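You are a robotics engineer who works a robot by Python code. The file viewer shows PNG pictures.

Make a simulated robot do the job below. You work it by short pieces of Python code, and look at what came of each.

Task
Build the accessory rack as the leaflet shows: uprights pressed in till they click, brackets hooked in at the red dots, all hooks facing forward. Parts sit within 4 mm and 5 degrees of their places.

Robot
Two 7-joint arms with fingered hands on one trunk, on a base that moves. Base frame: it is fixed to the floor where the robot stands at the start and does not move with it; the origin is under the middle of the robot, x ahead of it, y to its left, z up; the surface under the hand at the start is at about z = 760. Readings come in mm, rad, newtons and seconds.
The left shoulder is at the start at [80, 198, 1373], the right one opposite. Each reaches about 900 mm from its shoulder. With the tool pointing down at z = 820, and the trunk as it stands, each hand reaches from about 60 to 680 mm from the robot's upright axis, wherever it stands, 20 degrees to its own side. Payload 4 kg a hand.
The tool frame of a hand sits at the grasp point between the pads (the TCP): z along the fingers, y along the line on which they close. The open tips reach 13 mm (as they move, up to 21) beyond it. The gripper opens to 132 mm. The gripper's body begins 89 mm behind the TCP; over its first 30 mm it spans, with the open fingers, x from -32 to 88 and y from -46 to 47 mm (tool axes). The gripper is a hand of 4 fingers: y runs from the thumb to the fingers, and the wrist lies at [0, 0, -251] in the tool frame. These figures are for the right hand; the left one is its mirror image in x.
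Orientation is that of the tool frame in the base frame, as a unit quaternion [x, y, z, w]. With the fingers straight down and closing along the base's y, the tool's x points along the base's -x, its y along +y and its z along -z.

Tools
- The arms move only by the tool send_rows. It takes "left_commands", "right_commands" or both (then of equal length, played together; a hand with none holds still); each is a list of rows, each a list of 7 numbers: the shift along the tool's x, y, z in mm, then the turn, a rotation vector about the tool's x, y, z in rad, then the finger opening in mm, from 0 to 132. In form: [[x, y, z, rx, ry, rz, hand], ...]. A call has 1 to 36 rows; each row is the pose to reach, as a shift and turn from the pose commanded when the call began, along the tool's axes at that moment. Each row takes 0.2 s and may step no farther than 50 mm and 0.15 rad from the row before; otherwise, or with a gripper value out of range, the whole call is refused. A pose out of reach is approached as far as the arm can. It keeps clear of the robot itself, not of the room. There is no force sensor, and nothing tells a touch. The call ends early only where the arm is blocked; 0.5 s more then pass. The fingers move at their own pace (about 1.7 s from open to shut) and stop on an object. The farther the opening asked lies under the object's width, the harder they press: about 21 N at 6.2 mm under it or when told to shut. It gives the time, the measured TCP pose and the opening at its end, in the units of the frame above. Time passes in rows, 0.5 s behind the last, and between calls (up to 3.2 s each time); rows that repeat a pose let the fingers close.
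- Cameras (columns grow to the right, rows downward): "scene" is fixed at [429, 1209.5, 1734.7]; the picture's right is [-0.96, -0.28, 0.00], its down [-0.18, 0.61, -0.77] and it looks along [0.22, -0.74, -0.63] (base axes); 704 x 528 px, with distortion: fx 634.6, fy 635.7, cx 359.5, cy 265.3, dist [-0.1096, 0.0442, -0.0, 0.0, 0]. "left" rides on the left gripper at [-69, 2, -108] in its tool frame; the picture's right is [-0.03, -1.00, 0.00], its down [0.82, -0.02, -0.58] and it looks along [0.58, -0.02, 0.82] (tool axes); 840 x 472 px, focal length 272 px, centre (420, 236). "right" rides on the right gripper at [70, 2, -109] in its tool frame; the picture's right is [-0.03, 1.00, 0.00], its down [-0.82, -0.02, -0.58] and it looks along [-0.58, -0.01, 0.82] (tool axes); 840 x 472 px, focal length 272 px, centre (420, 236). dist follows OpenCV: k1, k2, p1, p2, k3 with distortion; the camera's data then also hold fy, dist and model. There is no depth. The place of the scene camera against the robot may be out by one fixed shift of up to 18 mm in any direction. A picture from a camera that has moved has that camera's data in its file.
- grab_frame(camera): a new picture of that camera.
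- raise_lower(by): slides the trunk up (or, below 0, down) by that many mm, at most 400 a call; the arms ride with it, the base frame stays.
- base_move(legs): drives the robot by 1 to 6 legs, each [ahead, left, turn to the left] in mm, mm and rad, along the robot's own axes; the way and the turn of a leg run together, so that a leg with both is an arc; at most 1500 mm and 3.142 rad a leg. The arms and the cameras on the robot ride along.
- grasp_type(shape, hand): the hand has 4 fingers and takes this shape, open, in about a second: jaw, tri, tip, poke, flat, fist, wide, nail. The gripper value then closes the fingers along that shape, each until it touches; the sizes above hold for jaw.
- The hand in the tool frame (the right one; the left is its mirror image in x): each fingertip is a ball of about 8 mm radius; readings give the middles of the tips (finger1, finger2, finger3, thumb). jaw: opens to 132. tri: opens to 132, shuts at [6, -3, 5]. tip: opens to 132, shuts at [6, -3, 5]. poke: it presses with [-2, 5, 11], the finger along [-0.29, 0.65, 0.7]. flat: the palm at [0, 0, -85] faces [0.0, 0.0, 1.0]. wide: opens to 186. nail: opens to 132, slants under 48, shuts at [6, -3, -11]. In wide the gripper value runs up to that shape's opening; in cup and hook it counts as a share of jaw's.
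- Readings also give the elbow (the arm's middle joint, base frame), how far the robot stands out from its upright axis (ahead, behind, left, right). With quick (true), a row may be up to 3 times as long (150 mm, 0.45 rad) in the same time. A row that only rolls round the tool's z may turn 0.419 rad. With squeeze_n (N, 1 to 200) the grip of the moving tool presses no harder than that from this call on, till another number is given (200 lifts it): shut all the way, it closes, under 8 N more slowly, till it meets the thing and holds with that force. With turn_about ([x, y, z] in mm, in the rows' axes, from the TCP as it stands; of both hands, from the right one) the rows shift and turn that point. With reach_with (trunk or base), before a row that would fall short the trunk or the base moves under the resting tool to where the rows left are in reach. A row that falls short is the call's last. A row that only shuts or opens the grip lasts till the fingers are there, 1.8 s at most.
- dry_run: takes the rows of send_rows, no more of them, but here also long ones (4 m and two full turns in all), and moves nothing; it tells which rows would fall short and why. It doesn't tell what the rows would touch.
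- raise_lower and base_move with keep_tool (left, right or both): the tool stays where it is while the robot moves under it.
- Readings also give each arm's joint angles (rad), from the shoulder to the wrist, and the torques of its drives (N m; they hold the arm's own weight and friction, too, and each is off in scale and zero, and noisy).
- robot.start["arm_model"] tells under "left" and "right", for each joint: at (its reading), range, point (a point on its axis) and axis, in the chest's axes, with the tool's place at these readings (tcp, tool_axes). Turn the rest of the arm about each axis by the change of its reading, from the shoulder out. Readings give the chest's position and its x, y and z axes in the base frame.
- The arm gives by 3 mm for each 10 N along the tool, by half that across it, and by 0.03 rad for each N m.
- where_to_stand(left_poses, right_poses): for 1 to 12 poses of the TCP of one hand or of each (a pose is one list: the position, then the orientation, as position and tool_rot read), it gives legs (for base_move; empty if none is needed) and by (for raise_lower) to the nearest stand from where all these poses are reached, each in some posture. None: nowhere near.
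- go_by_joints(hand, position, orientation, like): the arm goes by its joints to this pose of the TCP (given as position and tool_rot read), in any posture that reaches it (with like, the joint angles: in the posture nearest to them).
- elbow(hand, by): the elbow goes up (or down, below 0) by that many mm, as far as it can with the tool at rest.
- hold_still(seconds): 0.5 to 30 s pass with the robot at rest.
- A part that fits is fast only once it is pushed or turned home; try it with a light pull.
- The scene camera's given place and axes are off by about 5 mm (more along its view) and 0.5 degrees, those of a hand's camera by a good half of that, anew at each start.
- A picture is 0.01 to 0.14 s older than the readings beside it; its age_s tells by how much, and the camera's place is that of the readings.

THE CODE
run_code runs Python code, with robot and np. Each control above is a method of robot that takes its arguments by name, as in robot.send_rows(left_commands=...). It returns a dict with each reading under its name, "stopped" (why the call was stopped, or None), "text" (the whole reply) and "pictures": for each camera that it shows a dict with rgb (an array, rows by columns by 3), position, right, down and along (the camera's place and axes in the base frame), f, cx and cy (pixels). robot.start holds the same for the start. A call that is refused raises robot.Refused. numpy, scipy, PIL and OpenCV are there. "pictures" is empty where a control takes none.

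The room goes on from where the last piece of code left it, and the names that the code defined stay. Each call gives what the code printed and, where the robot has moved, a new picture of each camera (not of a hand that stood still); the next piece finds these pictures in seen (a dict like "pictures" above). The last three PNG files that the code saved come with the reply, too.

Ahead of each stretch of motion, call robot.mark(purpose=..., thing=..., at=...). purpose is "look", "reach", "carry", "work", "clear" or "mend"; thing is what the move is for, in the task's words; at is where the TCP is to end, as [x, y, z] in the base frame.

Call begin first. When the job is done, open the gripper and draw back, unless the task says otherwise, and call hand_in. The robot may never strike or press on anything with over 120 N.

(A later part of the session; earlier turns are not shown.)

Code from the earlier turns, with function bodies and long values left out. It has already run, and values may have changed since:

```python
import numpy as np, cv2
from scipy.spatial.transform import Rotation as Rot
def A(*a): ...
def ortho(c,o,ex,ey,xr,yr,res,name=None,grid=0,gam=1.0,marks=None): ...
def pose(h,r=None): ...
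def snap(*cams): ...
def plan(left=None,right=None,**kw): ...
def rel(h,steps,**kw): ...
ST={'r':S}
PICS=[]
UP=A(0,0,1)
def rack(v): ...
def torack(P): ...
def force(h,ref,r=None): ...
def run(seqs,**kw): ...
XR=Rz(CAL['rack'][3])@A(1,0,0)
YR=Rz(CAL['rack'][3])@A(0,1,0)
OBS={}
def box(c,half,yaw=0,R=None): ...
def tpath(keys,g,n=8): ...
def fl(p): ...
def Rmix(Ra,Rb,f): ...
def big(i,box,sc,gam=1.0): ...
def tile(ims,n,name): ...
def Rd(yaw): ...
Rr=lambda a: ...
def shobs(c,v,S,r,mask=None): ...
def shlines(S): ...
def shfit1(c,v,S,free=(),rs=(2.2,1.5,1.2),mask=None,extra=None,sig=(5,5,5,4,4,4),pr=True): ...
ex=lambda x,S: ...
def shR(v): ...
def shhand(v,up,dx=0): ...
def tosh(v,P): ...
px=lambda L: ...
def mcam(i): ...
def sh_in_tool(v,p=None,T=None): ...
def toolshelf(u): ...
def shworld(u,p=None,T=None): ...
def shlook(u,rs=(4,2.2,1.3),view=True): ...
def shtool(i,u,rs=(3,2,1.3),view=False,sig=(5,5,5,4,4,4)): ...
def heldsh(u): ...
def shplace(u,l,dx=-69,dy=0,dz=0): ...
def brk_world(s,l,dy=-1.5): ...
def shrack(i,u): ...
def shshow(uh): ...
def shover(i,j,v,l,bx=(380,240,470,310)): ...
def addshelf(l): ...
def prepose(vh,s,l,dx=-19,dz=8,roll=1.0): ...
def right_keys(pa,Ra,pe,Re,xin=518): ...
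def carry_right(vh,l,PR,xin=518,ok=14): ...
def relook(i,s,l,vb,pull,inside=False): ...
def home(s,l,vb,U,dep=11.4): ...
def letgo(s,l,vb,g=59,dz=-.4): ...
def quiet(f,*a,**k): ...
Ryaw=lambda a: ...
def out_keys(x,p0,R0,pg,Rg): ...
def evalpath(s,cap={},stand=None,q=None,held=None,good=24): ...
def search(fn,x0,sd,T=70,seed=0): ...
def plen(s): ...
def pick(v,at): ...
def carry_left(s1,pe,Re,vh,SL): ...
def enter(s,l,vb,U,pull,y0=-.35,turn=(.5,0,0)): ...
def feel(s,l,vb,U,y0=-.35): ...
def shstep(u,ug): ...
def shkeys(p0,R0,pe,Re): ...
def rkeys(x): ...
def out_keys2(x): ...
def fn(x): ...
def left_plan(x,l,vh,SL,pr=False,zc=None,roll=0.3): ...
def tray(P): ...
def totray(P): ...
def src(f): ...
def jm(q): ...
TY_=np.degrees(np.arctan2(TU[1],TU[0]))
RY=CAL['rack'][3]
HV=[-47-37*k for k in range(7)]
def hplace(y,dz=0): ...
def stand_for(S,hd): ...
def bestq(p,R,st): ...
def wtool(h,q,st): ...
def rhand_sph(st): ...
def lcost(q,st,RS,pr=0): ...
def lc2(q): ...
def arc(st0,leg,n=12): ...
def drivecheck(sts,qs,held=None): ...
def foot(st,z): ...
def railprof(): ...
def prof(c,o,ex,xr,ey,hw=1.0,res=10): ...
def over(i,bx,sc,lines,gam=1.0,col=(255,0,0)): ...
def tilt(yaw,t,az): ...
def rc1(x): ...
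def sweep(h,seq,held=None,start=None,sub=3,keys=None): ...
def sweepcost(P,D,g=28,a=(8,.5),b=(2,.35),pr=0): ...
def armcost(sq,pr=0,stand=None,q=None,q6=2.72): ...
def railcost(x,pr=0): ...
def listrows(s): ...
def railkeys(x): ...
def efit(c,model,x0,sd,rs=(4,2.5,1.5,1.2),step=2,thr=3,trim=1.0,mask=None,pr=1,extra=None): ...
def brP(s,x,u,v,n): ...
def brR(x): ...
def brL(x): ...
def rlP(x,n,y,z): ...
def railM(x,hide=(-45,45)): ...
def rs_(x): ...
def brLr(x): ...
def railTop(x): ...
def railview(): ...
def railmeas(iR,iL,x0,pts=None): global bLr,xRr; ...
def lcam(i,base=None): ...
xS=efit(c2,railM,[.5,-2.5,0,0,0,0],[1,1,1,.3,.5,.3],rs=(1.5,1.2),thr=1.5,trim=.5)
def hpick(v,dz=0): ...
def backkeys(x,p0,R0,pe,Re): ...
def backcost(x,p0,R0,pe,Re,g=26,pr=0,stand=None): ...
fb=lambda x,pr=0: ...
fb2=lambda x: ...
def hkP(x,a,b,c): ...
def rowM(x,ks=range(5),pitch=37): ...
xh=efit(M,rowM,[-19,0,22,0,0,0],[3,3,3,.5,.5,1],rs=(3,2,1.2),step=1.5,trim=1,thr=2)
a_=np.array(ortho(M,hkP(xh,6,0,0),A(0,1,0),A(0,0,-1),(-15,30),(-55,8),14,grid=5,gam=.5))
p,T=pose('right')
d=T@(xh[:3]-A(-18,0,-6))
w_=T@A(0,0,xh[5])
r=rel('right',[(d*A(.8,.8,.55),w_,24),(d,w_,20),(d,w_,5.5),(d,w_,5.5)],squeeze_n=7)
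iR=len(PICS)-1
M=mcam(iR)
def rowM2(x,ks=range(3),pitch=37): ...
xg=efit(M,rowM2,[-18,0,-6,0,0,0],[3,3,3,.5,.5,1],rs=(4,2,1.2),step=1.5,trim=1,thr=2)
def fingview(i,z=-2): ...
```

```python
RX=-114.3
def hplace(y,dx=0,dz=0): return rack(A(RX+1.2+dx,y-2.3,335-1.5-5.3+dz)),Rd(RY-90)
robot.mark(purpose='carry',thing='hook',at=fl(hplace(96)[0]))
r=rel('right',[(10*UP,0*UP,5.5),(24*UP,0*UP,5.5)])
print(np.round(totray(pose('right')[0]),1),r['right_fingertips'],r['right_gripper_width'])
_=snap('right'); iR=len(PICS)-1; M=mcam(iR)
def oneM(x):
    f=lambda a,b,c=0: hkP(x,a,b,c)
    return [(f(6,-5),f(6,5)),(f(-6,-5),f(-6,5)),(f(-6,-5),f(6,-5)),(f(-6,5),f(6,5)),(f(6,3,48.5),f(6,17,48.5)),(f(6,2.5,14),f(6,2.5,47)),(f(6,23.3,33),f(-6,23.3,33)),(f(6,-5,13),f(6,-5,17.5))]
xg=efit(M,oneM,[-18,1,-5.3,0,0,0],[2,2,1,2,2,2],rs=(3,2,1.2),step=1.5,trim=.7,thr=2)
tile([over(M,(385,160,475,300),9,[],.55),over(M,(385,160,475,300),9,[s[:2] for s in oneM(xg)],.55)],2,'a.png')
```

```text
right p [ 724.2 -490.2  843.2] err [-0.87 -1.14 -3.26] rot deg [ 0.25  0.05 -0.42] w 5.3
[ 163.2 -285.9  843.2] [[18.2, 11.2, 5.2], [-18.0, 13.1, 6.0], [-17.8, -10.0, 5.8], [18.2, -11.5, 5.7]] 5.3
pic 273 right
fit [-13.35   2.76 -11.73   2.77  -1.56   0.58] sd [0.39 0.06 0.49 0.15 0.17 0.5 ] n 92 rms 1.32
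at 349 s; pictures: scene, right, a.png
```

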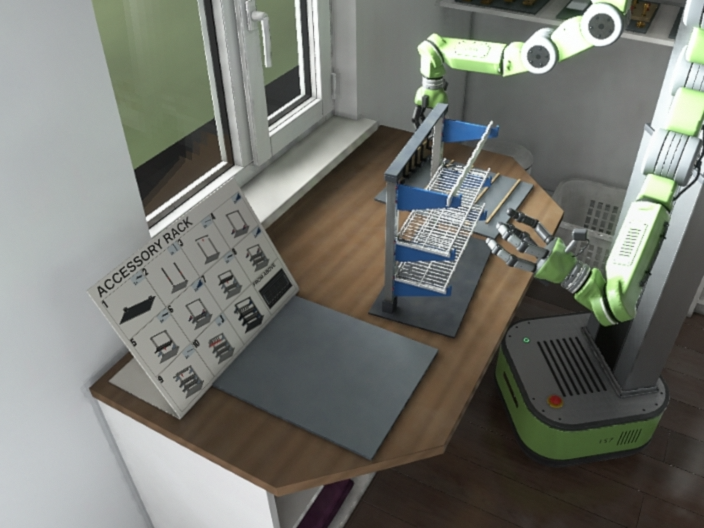

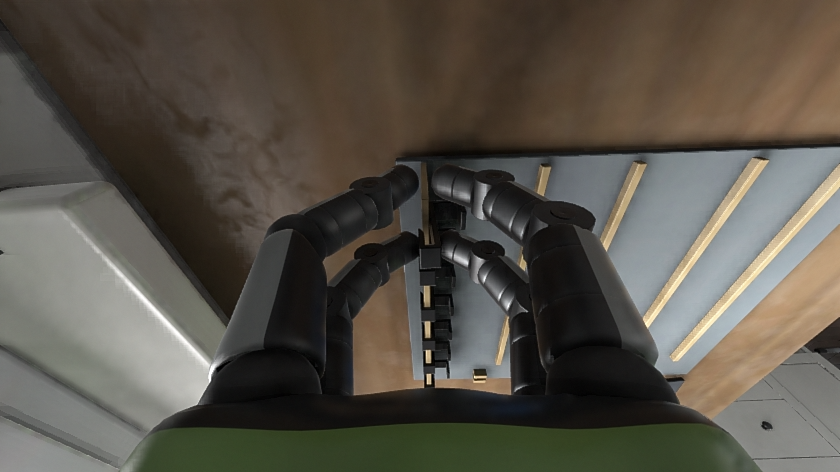

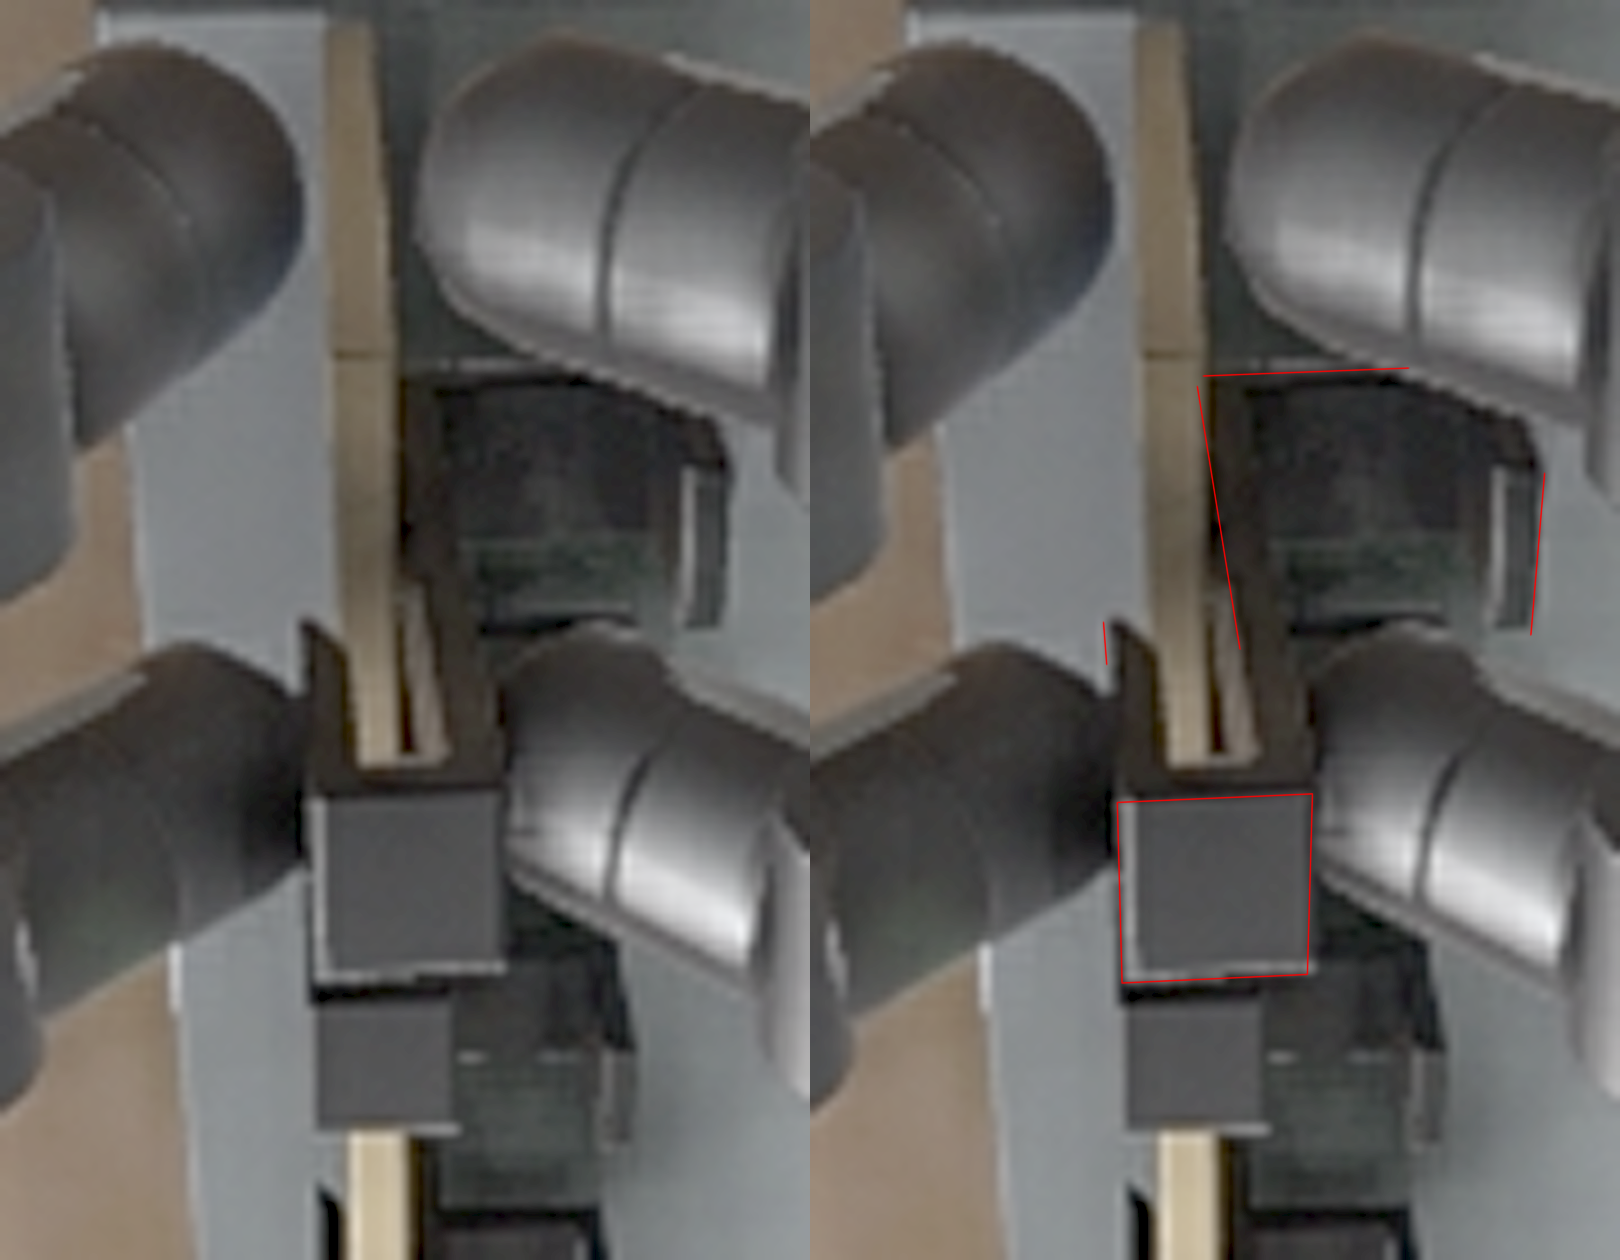

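```python
def heldH(xs): return np.array([[x,y+2,z,6.5] for x in xs for y,z in((0,0),(0,8),(2,18),(2,28),(2,38),(10,38),(18,38),(18,31))])
def sethooks(ks):
    OBS.pop('hooks',None)
    if ks: OBS['hooks']=box(tray(A(154,(HV[min(ks)]+HV[max(ks)])/2,800.5)),(14.5,(HV[min(ks)]-HV[max(ks)])/2+6,24.5),TY_)
sethooks(range(6))
def fwdkeys(x,p0,R0,pe,Re):
    return [(p0,R0),(p0+A(x[12],x[13],45),Rmix(R0,tilt(*x[3:6]),.1))]+[(A(x[6*j:6*j+3]),tilt(*x[6*j+3:6*j+6])) for j in range(2)]+[(pe+x[14]*XR+x[15]*YR+x[16]*UP,Rmix(Re,tilt(*x[9:12]),.25)),(pe,Re)]
def fwdcost(x,p0,R0,pe,Re,held,g=5.5,pr=0,stand=None):
    sq=plan(right=tpath(fwdkeys(x,p0,R0,pe,Re),g)); s=sq['right']; P,D=sweep('right',s,held); c=sweepcost(P,D,g=24,b=(2,.25),pr=pr)
    return c+armcost(sq,pr,stand=stand)+plen(s)*.3+len(s)*4+abs(x[4:12:6]).sum()*.5+((x[3]+102)**2+(x[9]+98)**2)*.1+max(0,-x[4])**2*.5
p0,R0=pose('right'); pe,Re=hplace(96,-12,28); Re=Rr(0)@Re
hH=heldH([-18]); ff=lambda x,pr=0: fwdcost(x,p0,R0,pe,Re,hH,pr=pr)
x0=A(680,-260,1040,-103,-3,40, 530,-70,1180,-97,14,55, -5,10, -10,-50,25)
print(ff(x0,1)); xf=search(ff,x0,[12,12,12,3,4,10]*2+[6,6,5,10,6],T=88,seed=2); ff(xf,1)
sq=plan(right=tpath(fwdkeys(xf,p0,R0,pe,Re),5.5)); listrows(sq['right'])
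```

```text
mid-way: ['hand/upR 35@13', 'hand/bar 28@13', 'hand/railS 28@21', 'held/upR 34@13', 'held/bar 29@13', 'held/br-12 16@14', 'held/board 37@2', 'held/railS 14@21', 'held/hooks 35@2']
right rows 23 {'err': 9.48, 'dq': 0.29, 'q6': 1.9, 'lim': 0.03} q [-0.74  0.96  0.34  0.58  2.24  2.4   0.38]
  clear: right/finger/railS 8@22; right/column 24@9; right/finger/bar 27@12; right/finger/br12 29@22; arms 95@(22, 'finger', 'finger')
2658.6258997031396
tries 176 cost 475.0 [695.3, -190.08, 1071.08, -93.58, 2.85, 73.53, 559.03, -130.86, 1174.57, -93.22, 19.1, 37.03, -4.52, 13.62, -34.85, -32.07, 8.47]
mid-way: ['hand/upR 38@12', 'hand/bar 34@13', 'hand/railS 30@23', 'held/upR 27@13', 'held/bar 23@13', 'held/br-12 30@15', 'held/board 36@2', 'held/railS 33@16', 'held/hooks 32@2']
right rows 25 {'err': 0.05, 'dq': 0.25, 'q6': 1.89, 'lim': 0.11} q [-0.74  0.95  0.37  0.55  2.25  2.38  0.39]
  clear: right/finger/railS 8@24; right/finger/br12 29@24; right/column 31@11; arms 92@(23, 'finger', 'finger')
[ 722. -484.  866.] [ 136. -536.  100.] -104 0 6
[ 719. -466.  901.] [ 132. -519.  135.] -103 1 6
[ 719. -442.  931.] [ 128. -495.  165.] -102 1 6
[ 719. -412.  956.] [ 125. -465.  190.] -101 1 6
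[ 720. -378.  976.] [ 122. -431.  210.] -100 1 6
[ 721. -343.  994.] [ 119. -395.  228.] -98 2 6
[ 721. -306. 1010.] [ 114. -360.  243.] -97 2 6
[ 718. -270. 1025.] [ 108. -324.  259.] -96 2 6
[ 712. -235. 1042.] [  98. -290.  276.] -95 2 6
[ 700. -204. 1062.] [  82. -260.  296.] -94 2 6
[ 681. -182. 1086.] [  61. -240.  320.] -93 5 6
[ 655. -168. 1112.] [  33. -230.  346.] -93 8 6
[ 625. -159. 1136.] [   3. -224.  370.] -92 13 6
[ 594. -148. 1157.] [ -30. -217.  391.] -92 16 6
[ 563. -130. 1171.] [ -63. -203.  405.] -92 19 6
[ 536. -104. 1178.] [ -93. -180.  412.] -92 20 6
[ 514.  -72. 1178.] [-118. -150.  412.] -92 20 6
[ 497.  -36. 1175.] [-139. -117.  408.] -92 18 6
[ 485.    1. 1168.] [-155.  -82.  402.] -93 17 6
[ 478.   38. 1160.] [-167.  -45.  393.] -94 14 6
[ 477.   76. 1150.] [-172.   -8.  384.] -94 12 6
[ 484.  113. 1140.] [-169.   30.  374.] -95 8 6
[ 501.  143. 1131.] [-156.   62.  365.] -96 4 6
[ 523.  164. 1125.] [-136.   85.  358.] -96 1 6
[ 535.  172. 1122.] [-125.   94.  356.] -97 0 6
at 349 s; pictures: none, as the robot has not moved
```

```python
x0=xf.copy(); x0[14]=-22; x0[16]=16; x0[1]-=25
ff2=lambda x: ff(x)+max(0,-x[14]-18)*3
xf2=search(ff2,x0,[10,10,10,3,3,10]*2+[6,6,5,10,6],T=88,seed=3); print(ff(xf2,1))
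sq=plan(right=tpath(fwdkeys(xf2,p0,R0,pe,Re),5.5)); listrows(sq['right'])
```

```text
tries 198 cost 439.5 [690.92, -206.3, 1044.49, -96.0, 0.47, 72.71, 584.83, -141.23, 1176.06, -96.42, 18.07, 48.09, -1.23, -4.87, -6.71, 5.32, 16.04]
mid-way: ['held/upR 29@14', 'held/bar 23@14', 'held/br-12 37@15', 'held/board 36@2', 'held/railS 27@23']
right rows 26 {'err': 0.04, 'dq': 0.22, 'q6': 1.89, 'lim': 0.13} q [-0.74  0.94  0.42  0.49  2.27  2.35  0.42]
  clear: right/finger/railS 8@25; right/finger/br12 29@25; right/column 29@11; arms 95@(25, 'finger', 'finger')
439.50430060941113
[ 724. -494.  866.] [ 139. -546.  100.] -105 0 6
[ 723. -486.  903.] [ 137. -538.  137.] -104 0 6
[ 722. -467.  934.] [ 135. -519.  168.] -103 0 6
[ 722. -437.  957.] [ 131. -489.  190.] -101 1 6
[ 721. -402.  973.] [ 126. -455.  207.] -100 2 6
[ 720. -365.  985.] [ 120. -418.  219.] -99 2 6
[ 717. -328.  996.] [ 113. -382.  230.] -99 2 6
[ 713. -291. 1007.] [ 105. -345.  241.] -98 2 6
[ 706. -255. 1020.] [  94. -310.  254.] -97 2 6
[ 696. -223. 1037.] [  80. -279.  271.] -96 1 6
[ 680. -198. 1060.] [  61. -256.  294.] -96 2 6
[ 660. -183. 1088.] [  39. -244.  322.] -96 6 6
[ 637. -174. 1118.] [  16. -238.  351.] -95 10 6
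[ 613. -163. 1146.] [  -9. -230.  380.] -95 14 6
[ 591. -144. 1169.] [ -33. -213.  403.] -95 17 6
[ 573. -115. 1185.] [ -55. -187.  419.] -95 20 6
[ 559.  -81. 1194.] [ -73. -154.  428.] -95 21 6
[ 548.  -44. 1198.] [ -87. -119.  432.] -95 21 6
[ 539.   -6. 1199.] [-100.  -82.  433.] -95 21 6
[ 533.   32. 1197.] [-111.  -45.  431.] -95 20 6
[ 528.   70. 1193.] [-121.   -8.  426.] -95 19 6
[ 524.  108. 1184.] [-129.   29.  418.] -95 17 6
[ 523.  143. 1171.] [-133.   64.  404.] -96 14 6
[ 526.  167. 1152.] [-133.   88.  385.] -96 8 6
[ 532.  175. 1131.] [-129.   97.  365.] -97 3 6
[ 535.  172. 1122.] [-125.   94.  356.] -97 0 6
at 349 s; pictures: none, as the robot has not moved
```

```python
P,D=sweep('right',sq['right'],hH); print({k:(round(d.min()),round(d.argmin()/3)) for k,d in D.items() if d.min()<24})
r=run(sq); print(np.round(r['right_joint angles'],2),np.round(torack(pose('right')[0]),1),r['right_fingertips'])
_=snap('right','left'); iR,iL=len(PICS)-2,len(PICS)-1
tile([big(iR,(370,150,490,310),7,.6),big(iL,(330,40,470,180),8,.7)],2,'a.png')
```

```text
{('hand', 'board'): (17, 0), ('hand', 'railS'): (8, 26), ('held', 'bar'): (23, 14), ('held', 'br12'): (23, 25), ('held', 'board'): (-5, 0), ('held', 'railS'): (7, 26)}
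right err [-1.76  2.38  2.56] rot deg [-0.02 -0.32 -0.03] w 4.9
[-0.74  0.92  0.47  0.47  2.26  2.35  0.42] [-127.1   95.9  358.8] [[18.2, 11.2, 5.2], [-17.4, 10.6, 4.7], [-17.9, -11.1, 5.8], [18.2, -11.5, 5.7]]
pic 274 right
pic 275 left
at 356 s; pictures: scene, right
```

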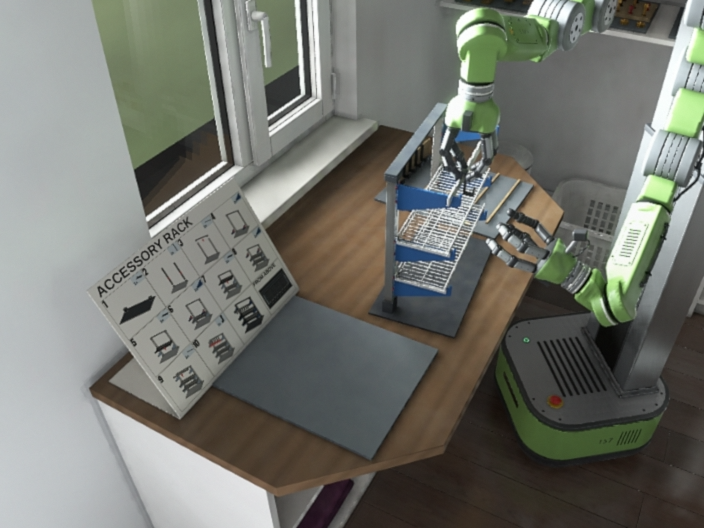

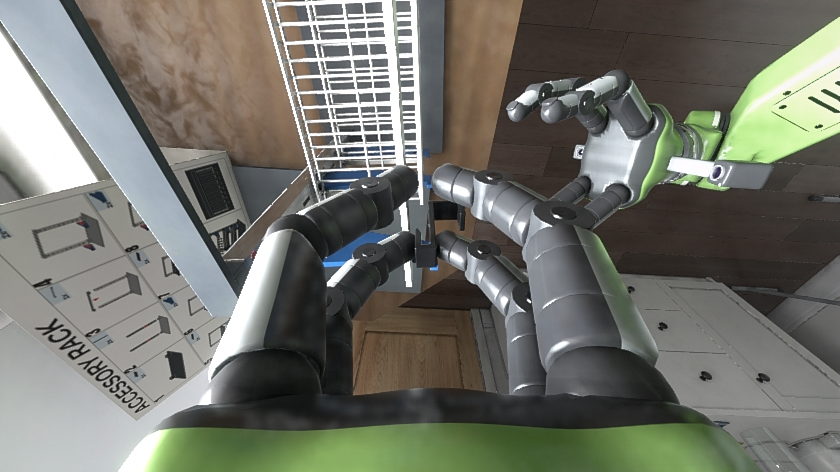

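```python
tile([big(iR,(370,150,490,310),7,.6),big(iL,(330,30,450,180),7,.7)],2,'a.png')
```

```text
at 356 s; pictures: a.png
```

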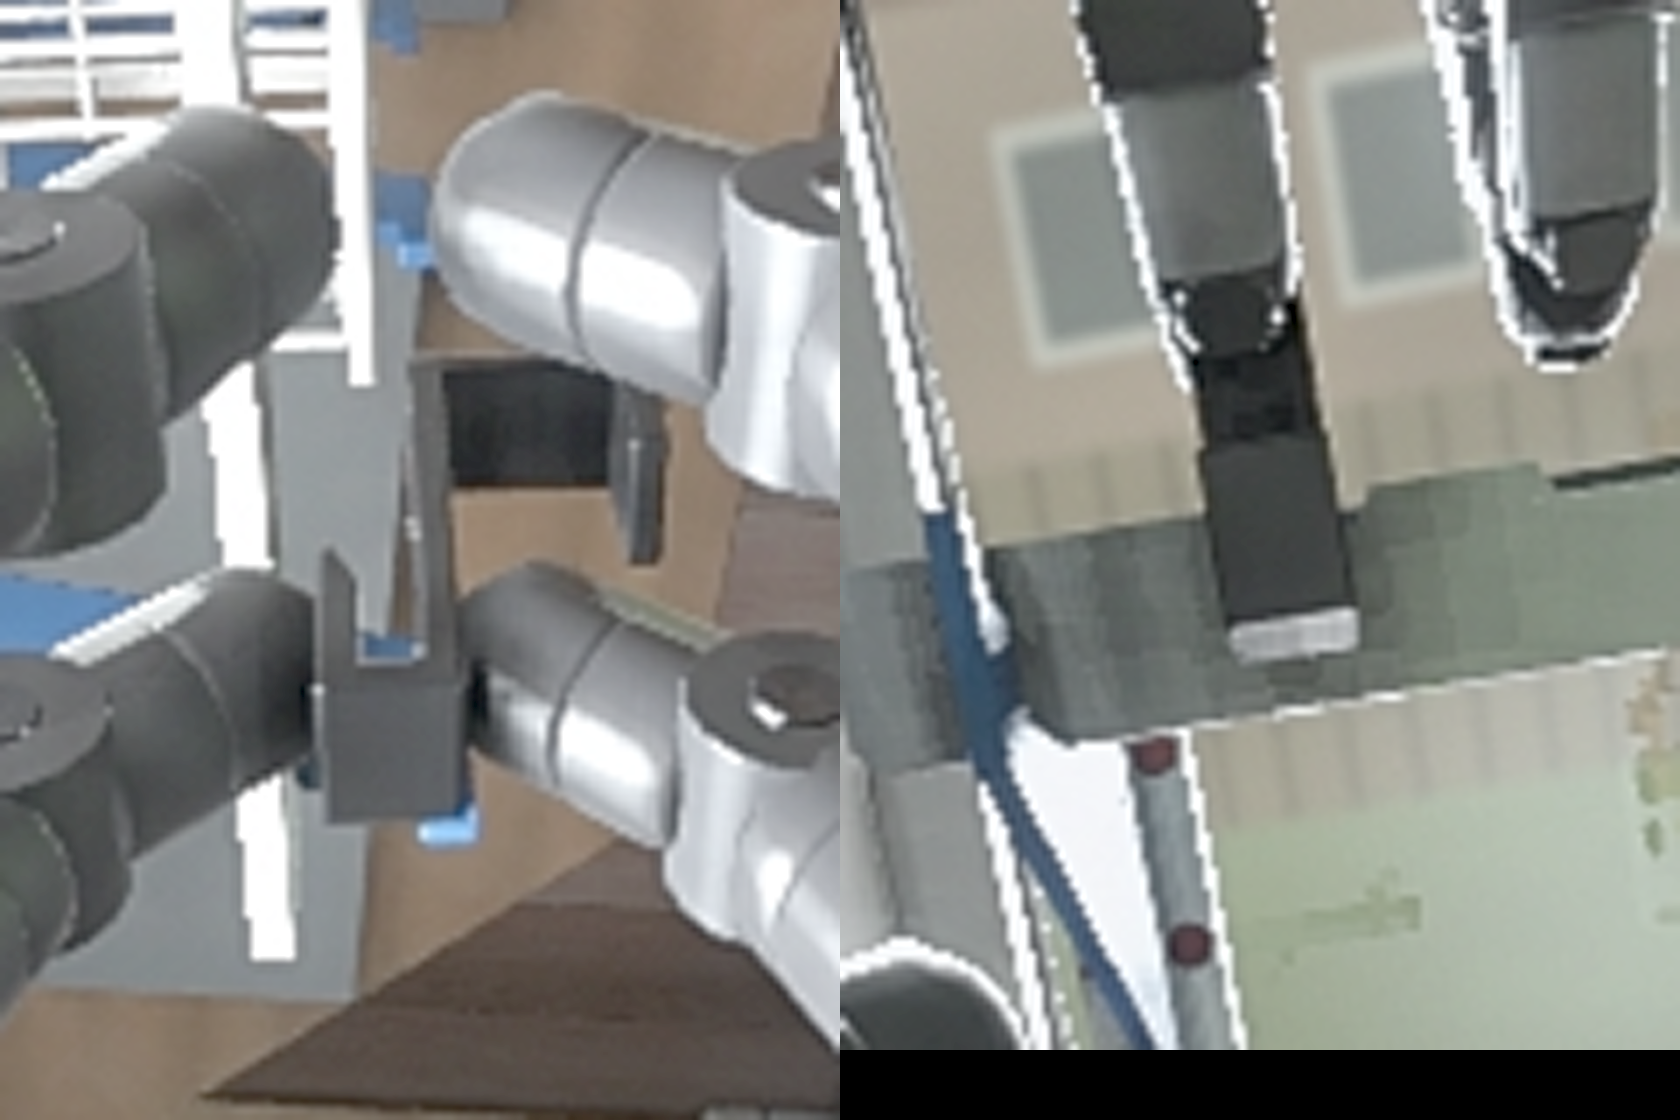

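```python
def oneM(x):
    f=lambda a,b,c=0: hkP(x,a,b,c)
    return [(f(-6,-5),f(-6,5)),(f(-6,-5),f(6,-5)),(f(-6,5),f(6,5)),(f(6,3,48.5),f(6,17,48.5)),(f(6,5,20),f(6,5,45)),(f(6,23.3,33),f(-6,23.3,33)),(f(6,-5,12),f(6,-5,17.5)),(f(-6,8,46),f(-6,18,46)),(f(6,-2.5,3),f(6,-2.5,14)),(f(6,2.5,3),f(6,2.5,14))]
def railT(x,segs):
    """rail top in the tool frame: x = (y at tool x 0, yaw deg, z)"""
    t=np.tan(np.radians(x[1])); f=lambda a,n: A(a,x[0]+n+a*t,x[2]); return [(f(a,n),f(b,n),-int(np.sign(n))*SG) for a,b in segs for n in(-2,2)]
SG=0
M=mcam(iR); xg=efit(M,oneM,[-18,.3,-5.3,0,0,0],[1,2,.3,2,2,2],rs=(2.5,1.5,1.2),step=1.5,trim=.7,thr=2)
zt=torack(pose('right')[0])[2]-335; segs=[(-72,-56),(-22,-8),(20,35),(35,50),(50,66)]
xt=efit(M,lambda x:railT(x,segs),[-12.5,-.3,zt],[3,1,.01],rs=(3,2,1.5),trim=.5)
def hookL(x):
    """hook in the rack frame for the left camera; x: top middle, turns about the rack's axes"""
    R=Rot.from_rotvec(np.radians(x[3:6])).as_matrix(); f=lambda y,b,c: rack(x[:3]+R@A(-b,y,-c))
    return [(f(6,23.3,33),f(6,23.3,48.5)),(f(-6,23.3,33),f(-6,23.3,48.5)),(f(6,23.3,48.5),f(-6,23.3,48.5)),(f(6,23.3,33),f(-6,23.3,33)),(f(6,5,16),f(6,5,26)),(f(-6,2.5,16),f(-6,2.5,26)),(f(6,2.5,48.5),f(-6,2.5,48.5))]
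cl=lcam(iL); xS2=efit(cl,lambda x:railM(x,(95,135)),xS,[.3,1,1,.3,.1,.1],rs=(1.5,1.2),thr=1.5,trim=.5)
xl_=efit(cl,hookL,[-113+xS2[0]-12.8,113,335+zt+5.3,0,0,0],[.3,3,3,2,.5,.5],rs=(3,2,1.2),step=1.5,trim=.7,thr=2)
print('notch y',xS2[1]+114,'rail top',335+xS2[2])
tile([over(M,(370,60,490,310),5,[s[:2] for s in oneM(xg)+railT(xt,segs)],.6),over(cl,(330,30,450,180),7,[s[:2] for s in hookL(xl_)+railM(xS2)],.7)],2,'a.png')
```

```text
fit [-16.94   0.92  -6.82  -0.71  -0.23  -0.26] sd [0.51 0.06 0.55 0.17 0.28 0.46] n 101 rms 1.18
fit [-11.23  -0.13  23.76] sd [0.03 0.04 0.01] n 137 rms 0.98
fit [-0.46 -1.89 -0.4   0.16  0.17 -0.12] sd [0.13 0.08 0.04 0.02 0.1  0.06] n 398 rms 1.06
fit [-130.37  112.83  363.82    0.27   -0.12    0.05] sd [1.14 0.18 0.22 0.41 0.26 0.37] n 87 rms 1.91
notch y 112.10895390910224 rail top 334.6024883496097
at 356 s; pictures: a.png
```

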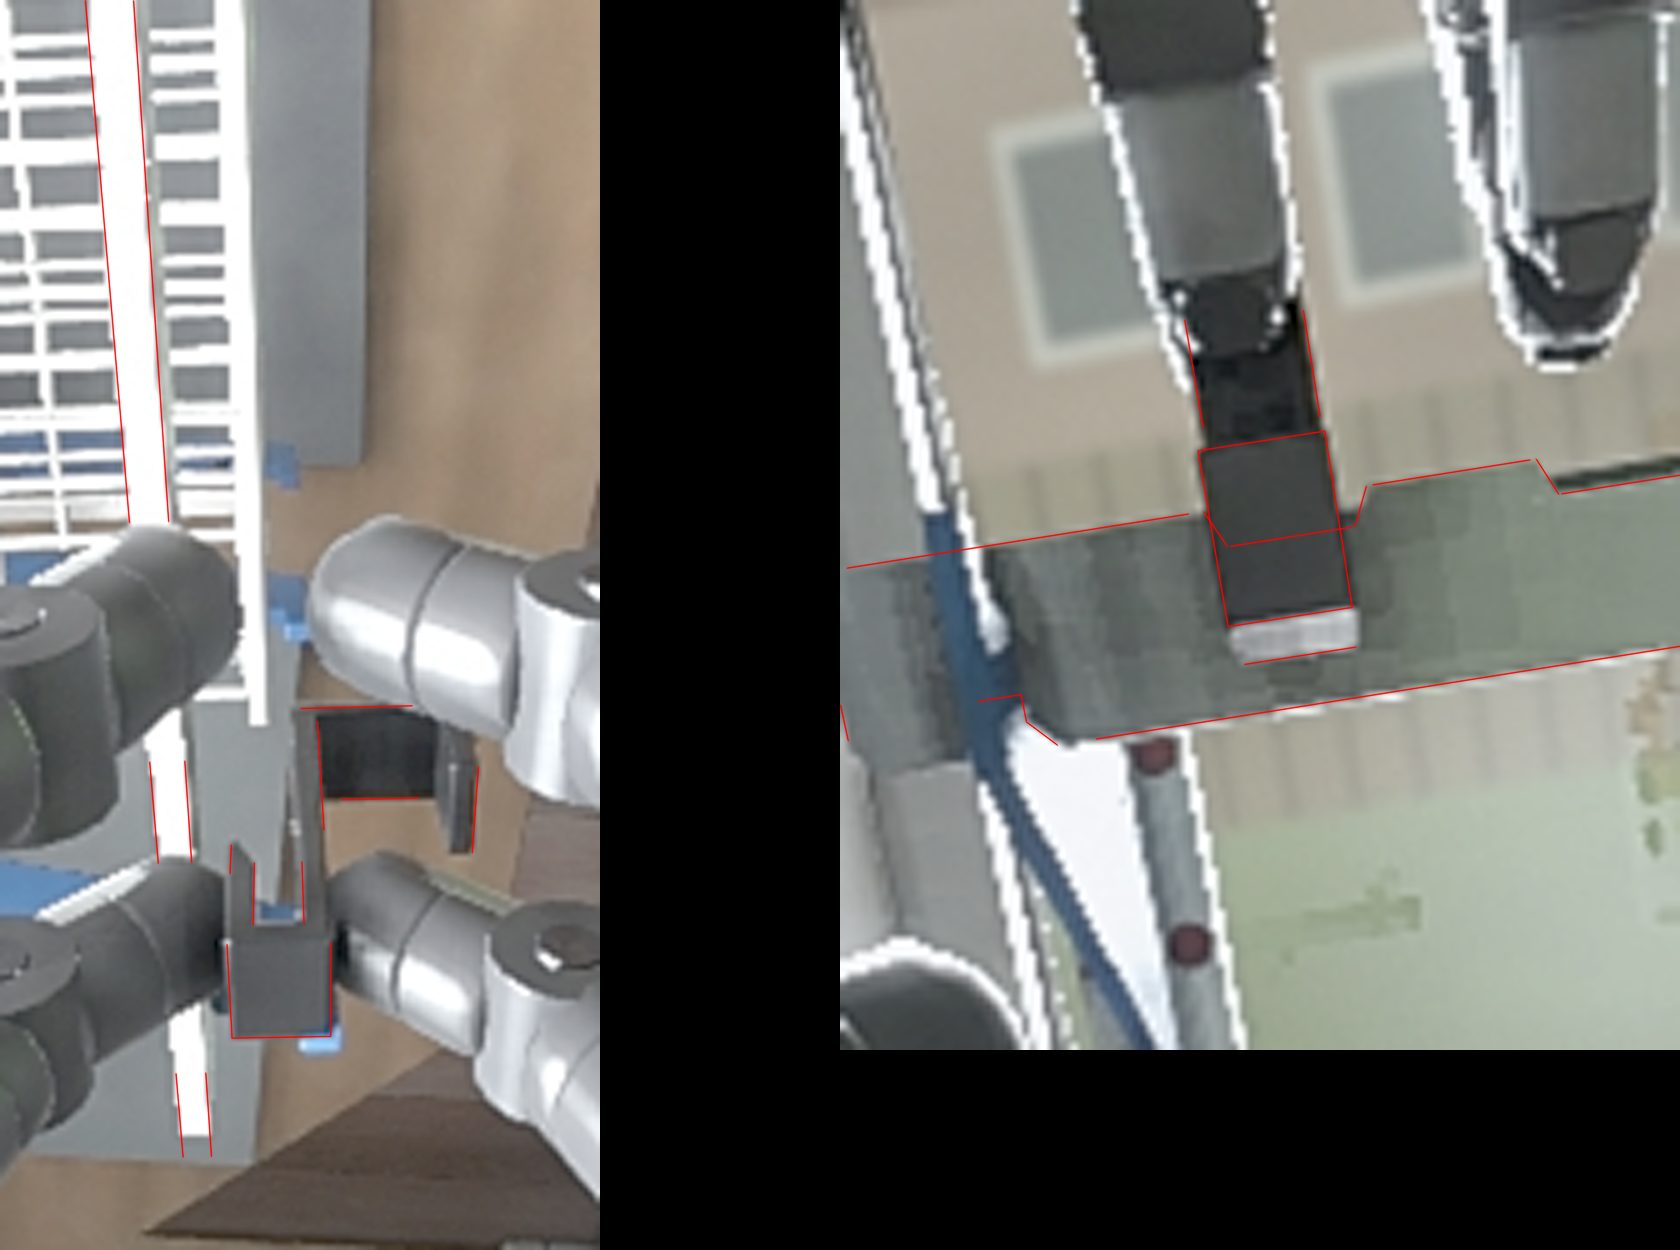

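```python
ref=ST['r']
r=rel('right',[(8*XR-.3*YR-3*UP,0*UP,5.5),(11.6*XR-.5*YR-9*UP,0*UP,5.5)])
_=snap('right','left'); iR,iL=len(PICS)-2,len(PICS)-1
M=mcam(iR); xg=efit(M,oneM,xg,[.3,2,.3,2,1,2],rs=(2.5,1.5,1.2),step=1.5,trim=.7,thr=2)
zt=zt-9; segs=[(-66,-50),(30,45),(45,66)]
xt=efit(M,lambda x:railT(x,segs),[0.5,-.13,zt],[3,.3,.01],rs=(4,2,1.5),trim=.5)
cl=lcam(iL); xl_=efit(cl,hookL,[-113.5,112.3,354.6,0,0,0],[.1,3,3,2,.5,.5],rs=(3,2,1.2),step=1.5,trim=.7,thr=2)
tile([over(M,(385,90,475,310),6,[s[:2] for s in oneM(xg)+railT(xt,segs)],.6),over(M,(385,90,475,310),6,[],.8),over(cl,(355,50,440,160),7,[s[:2] for s in hookL(xl_)+railM(xS2)],.7)],3,'a.png')
print(np.round(torack(pose('right')[0]),1))
```

```text
right p [ 543.8  170.  1114.5] err [-2.73  0.31  1.06] rot deg [-0.02 -0.32 -0.03] w 5.0
pic 276 right
pic 277 left
fit [-17.     0.57  -7.18  -1.19   0.55   1.55] sd [0.24 0.05 0.26 0.13 0.19 0.45] n 100 rms 0.89
fit [-0.66 -0.15 14.76] sd [0.03 0.04 0.01] n 110 rms 0.67
fit [-113.57  111.05  354.29    0.33    1.4    -0.2 ] sd [0.13 0.21 0.15 0.49 0.38 0.5 ] n 70 rms 1.94
[-116.2   93.2  348.3]
at 357 s; pictures: scene, right, a.png
```

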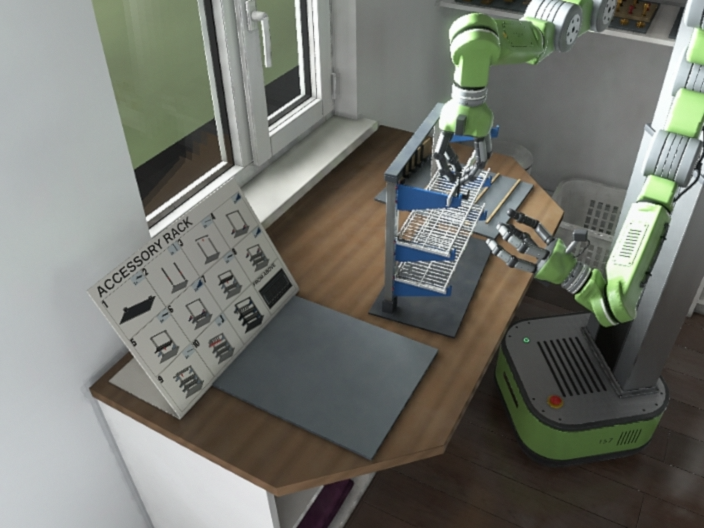

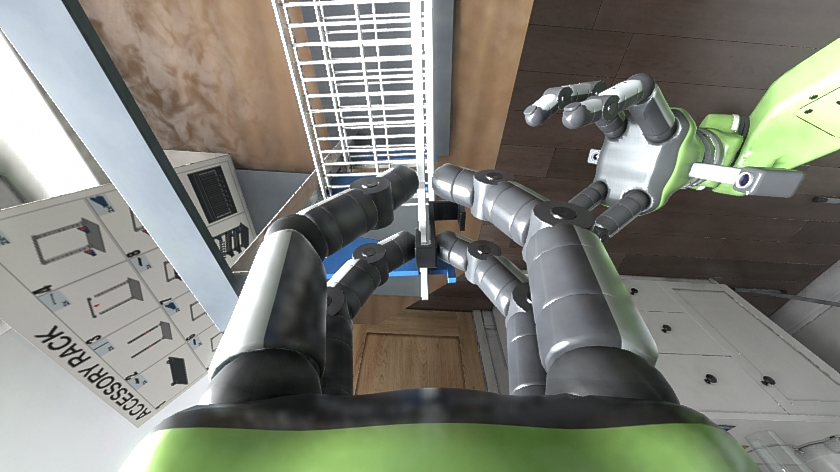

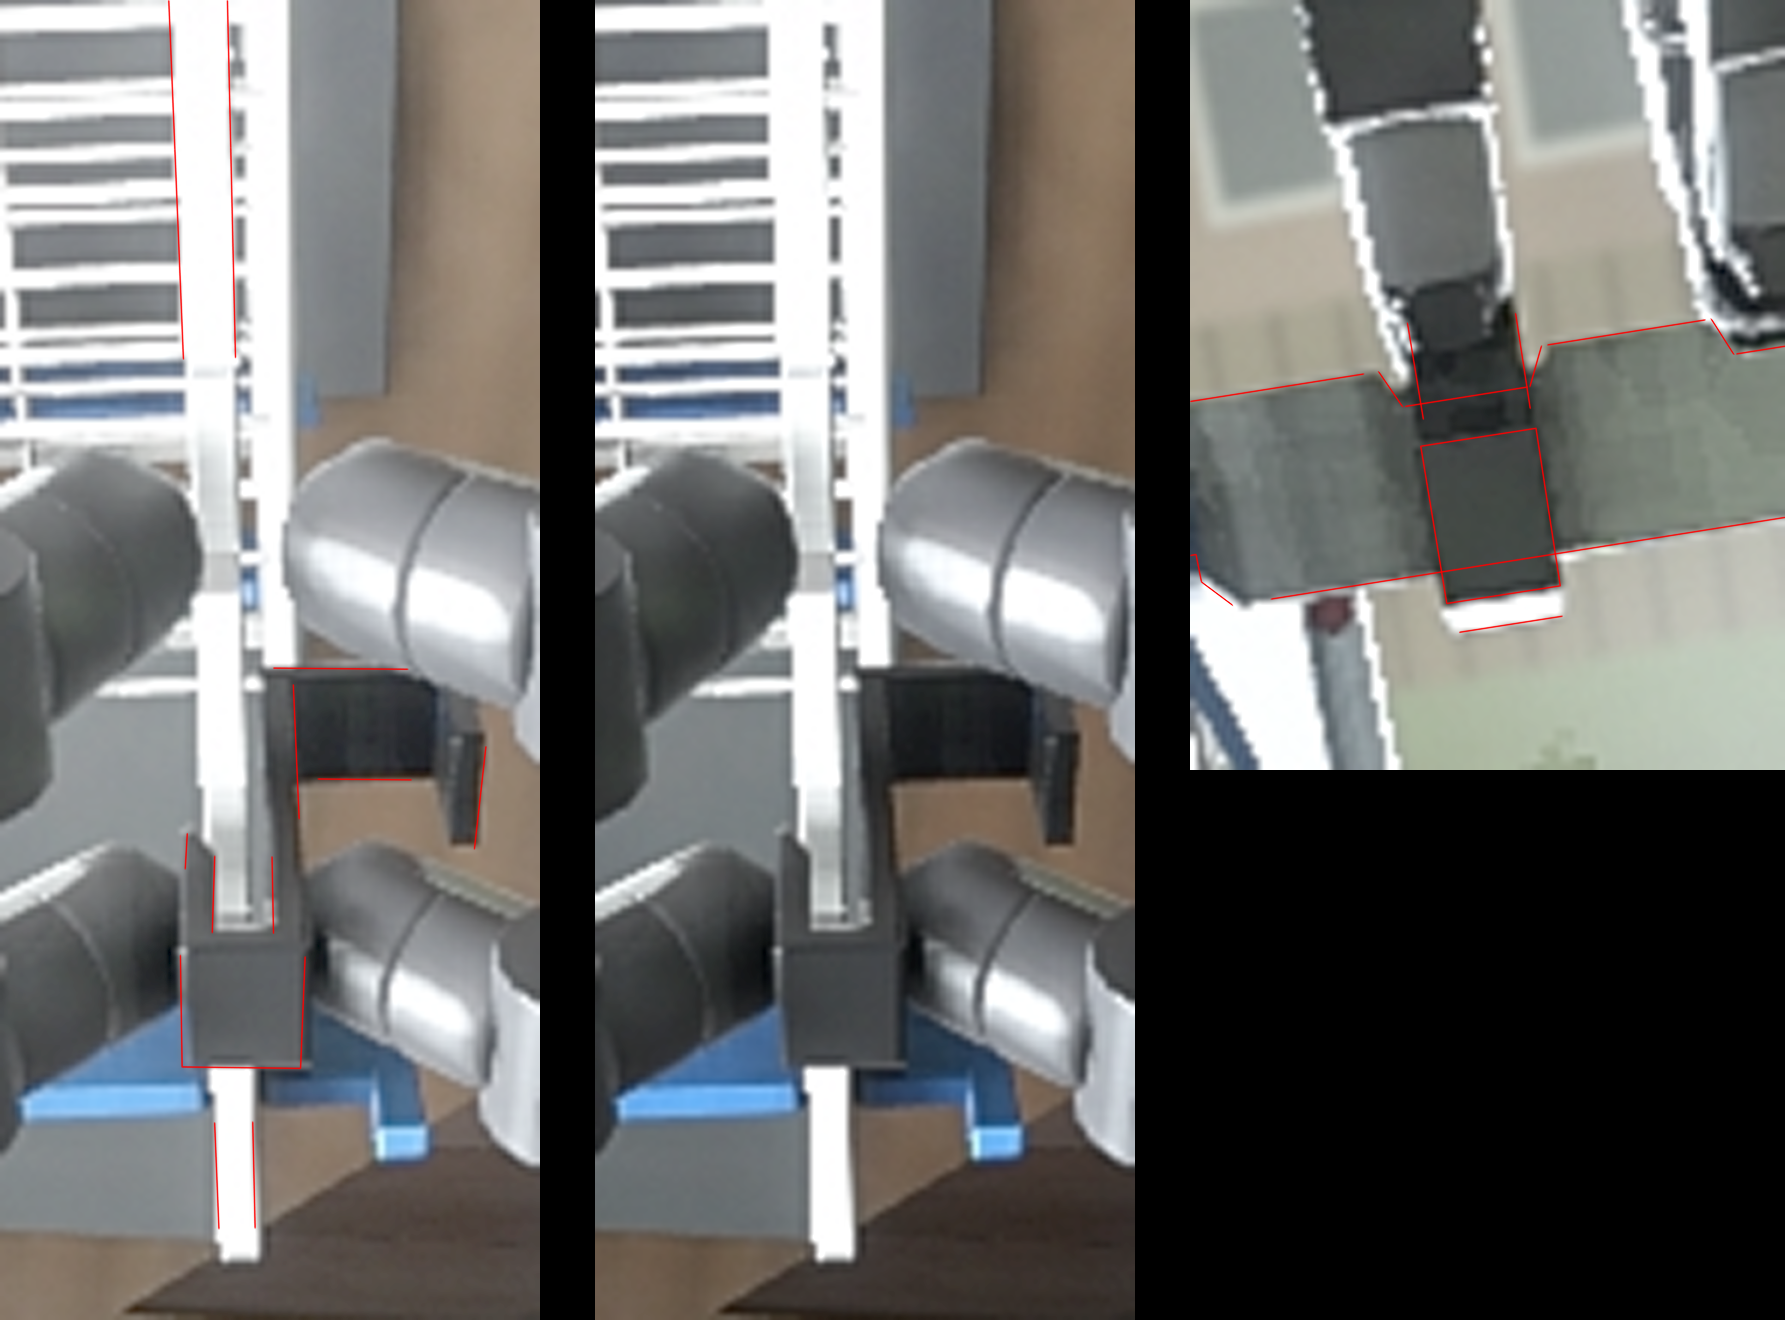

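```python
d=1.4*XR+.8*YR
r=rel('right',[(d-3*UP,0*UP,5.5),(d-12*UP,0*UP,5.5),(d-21*UP,0*UP,5.5)])
print(force('right',ref),np.round(torack(pose('right')[0]),1),r['right_fingertips'])
_=snap('right','left'); iR,iL=len(PICS)-2,len(PICS)-1
M=mcam(iR); cl=lcam(iL); xl_=efit(cl,hookL,[-113.5,112.,333.3,0,0,0],[.1,3,3,2,.5,.5],rs=(3,2,1.2),step=1.5,trim=.7,thr=2)
tile([over(M,(385,140,475,330),6,[],.8),over(cl,(355,70,440,190),8,[s[:2] for s in hookL(xl_)+railM(xS2)],.7)],2,'a.png')
```

```text
right p [ 545.   170.3 1093.8] err [-3.01 -0.02  1.36] rot deg [-0.02 -0.32 -0.03] w 6.0
[-1.9 -2.5  0.3  0.3 -0.1  0. ] [-115.1   93.6  327.6] [[18.2, 11.2, 5.2], [-17.4, 10.6, 4.7], [-18.3, -11.5, 4.5], [18.2, -11.5, 5.7]]
pic 278 right
pic 279 left
fit [-113.54  111.12  333.79    0.72   -1.      0.  ] sd [0.11 0.23 0.12 0.5  0.33 0.42] n 72 rms 1.22
at 358 s; pictures: scene, right, a.png
```

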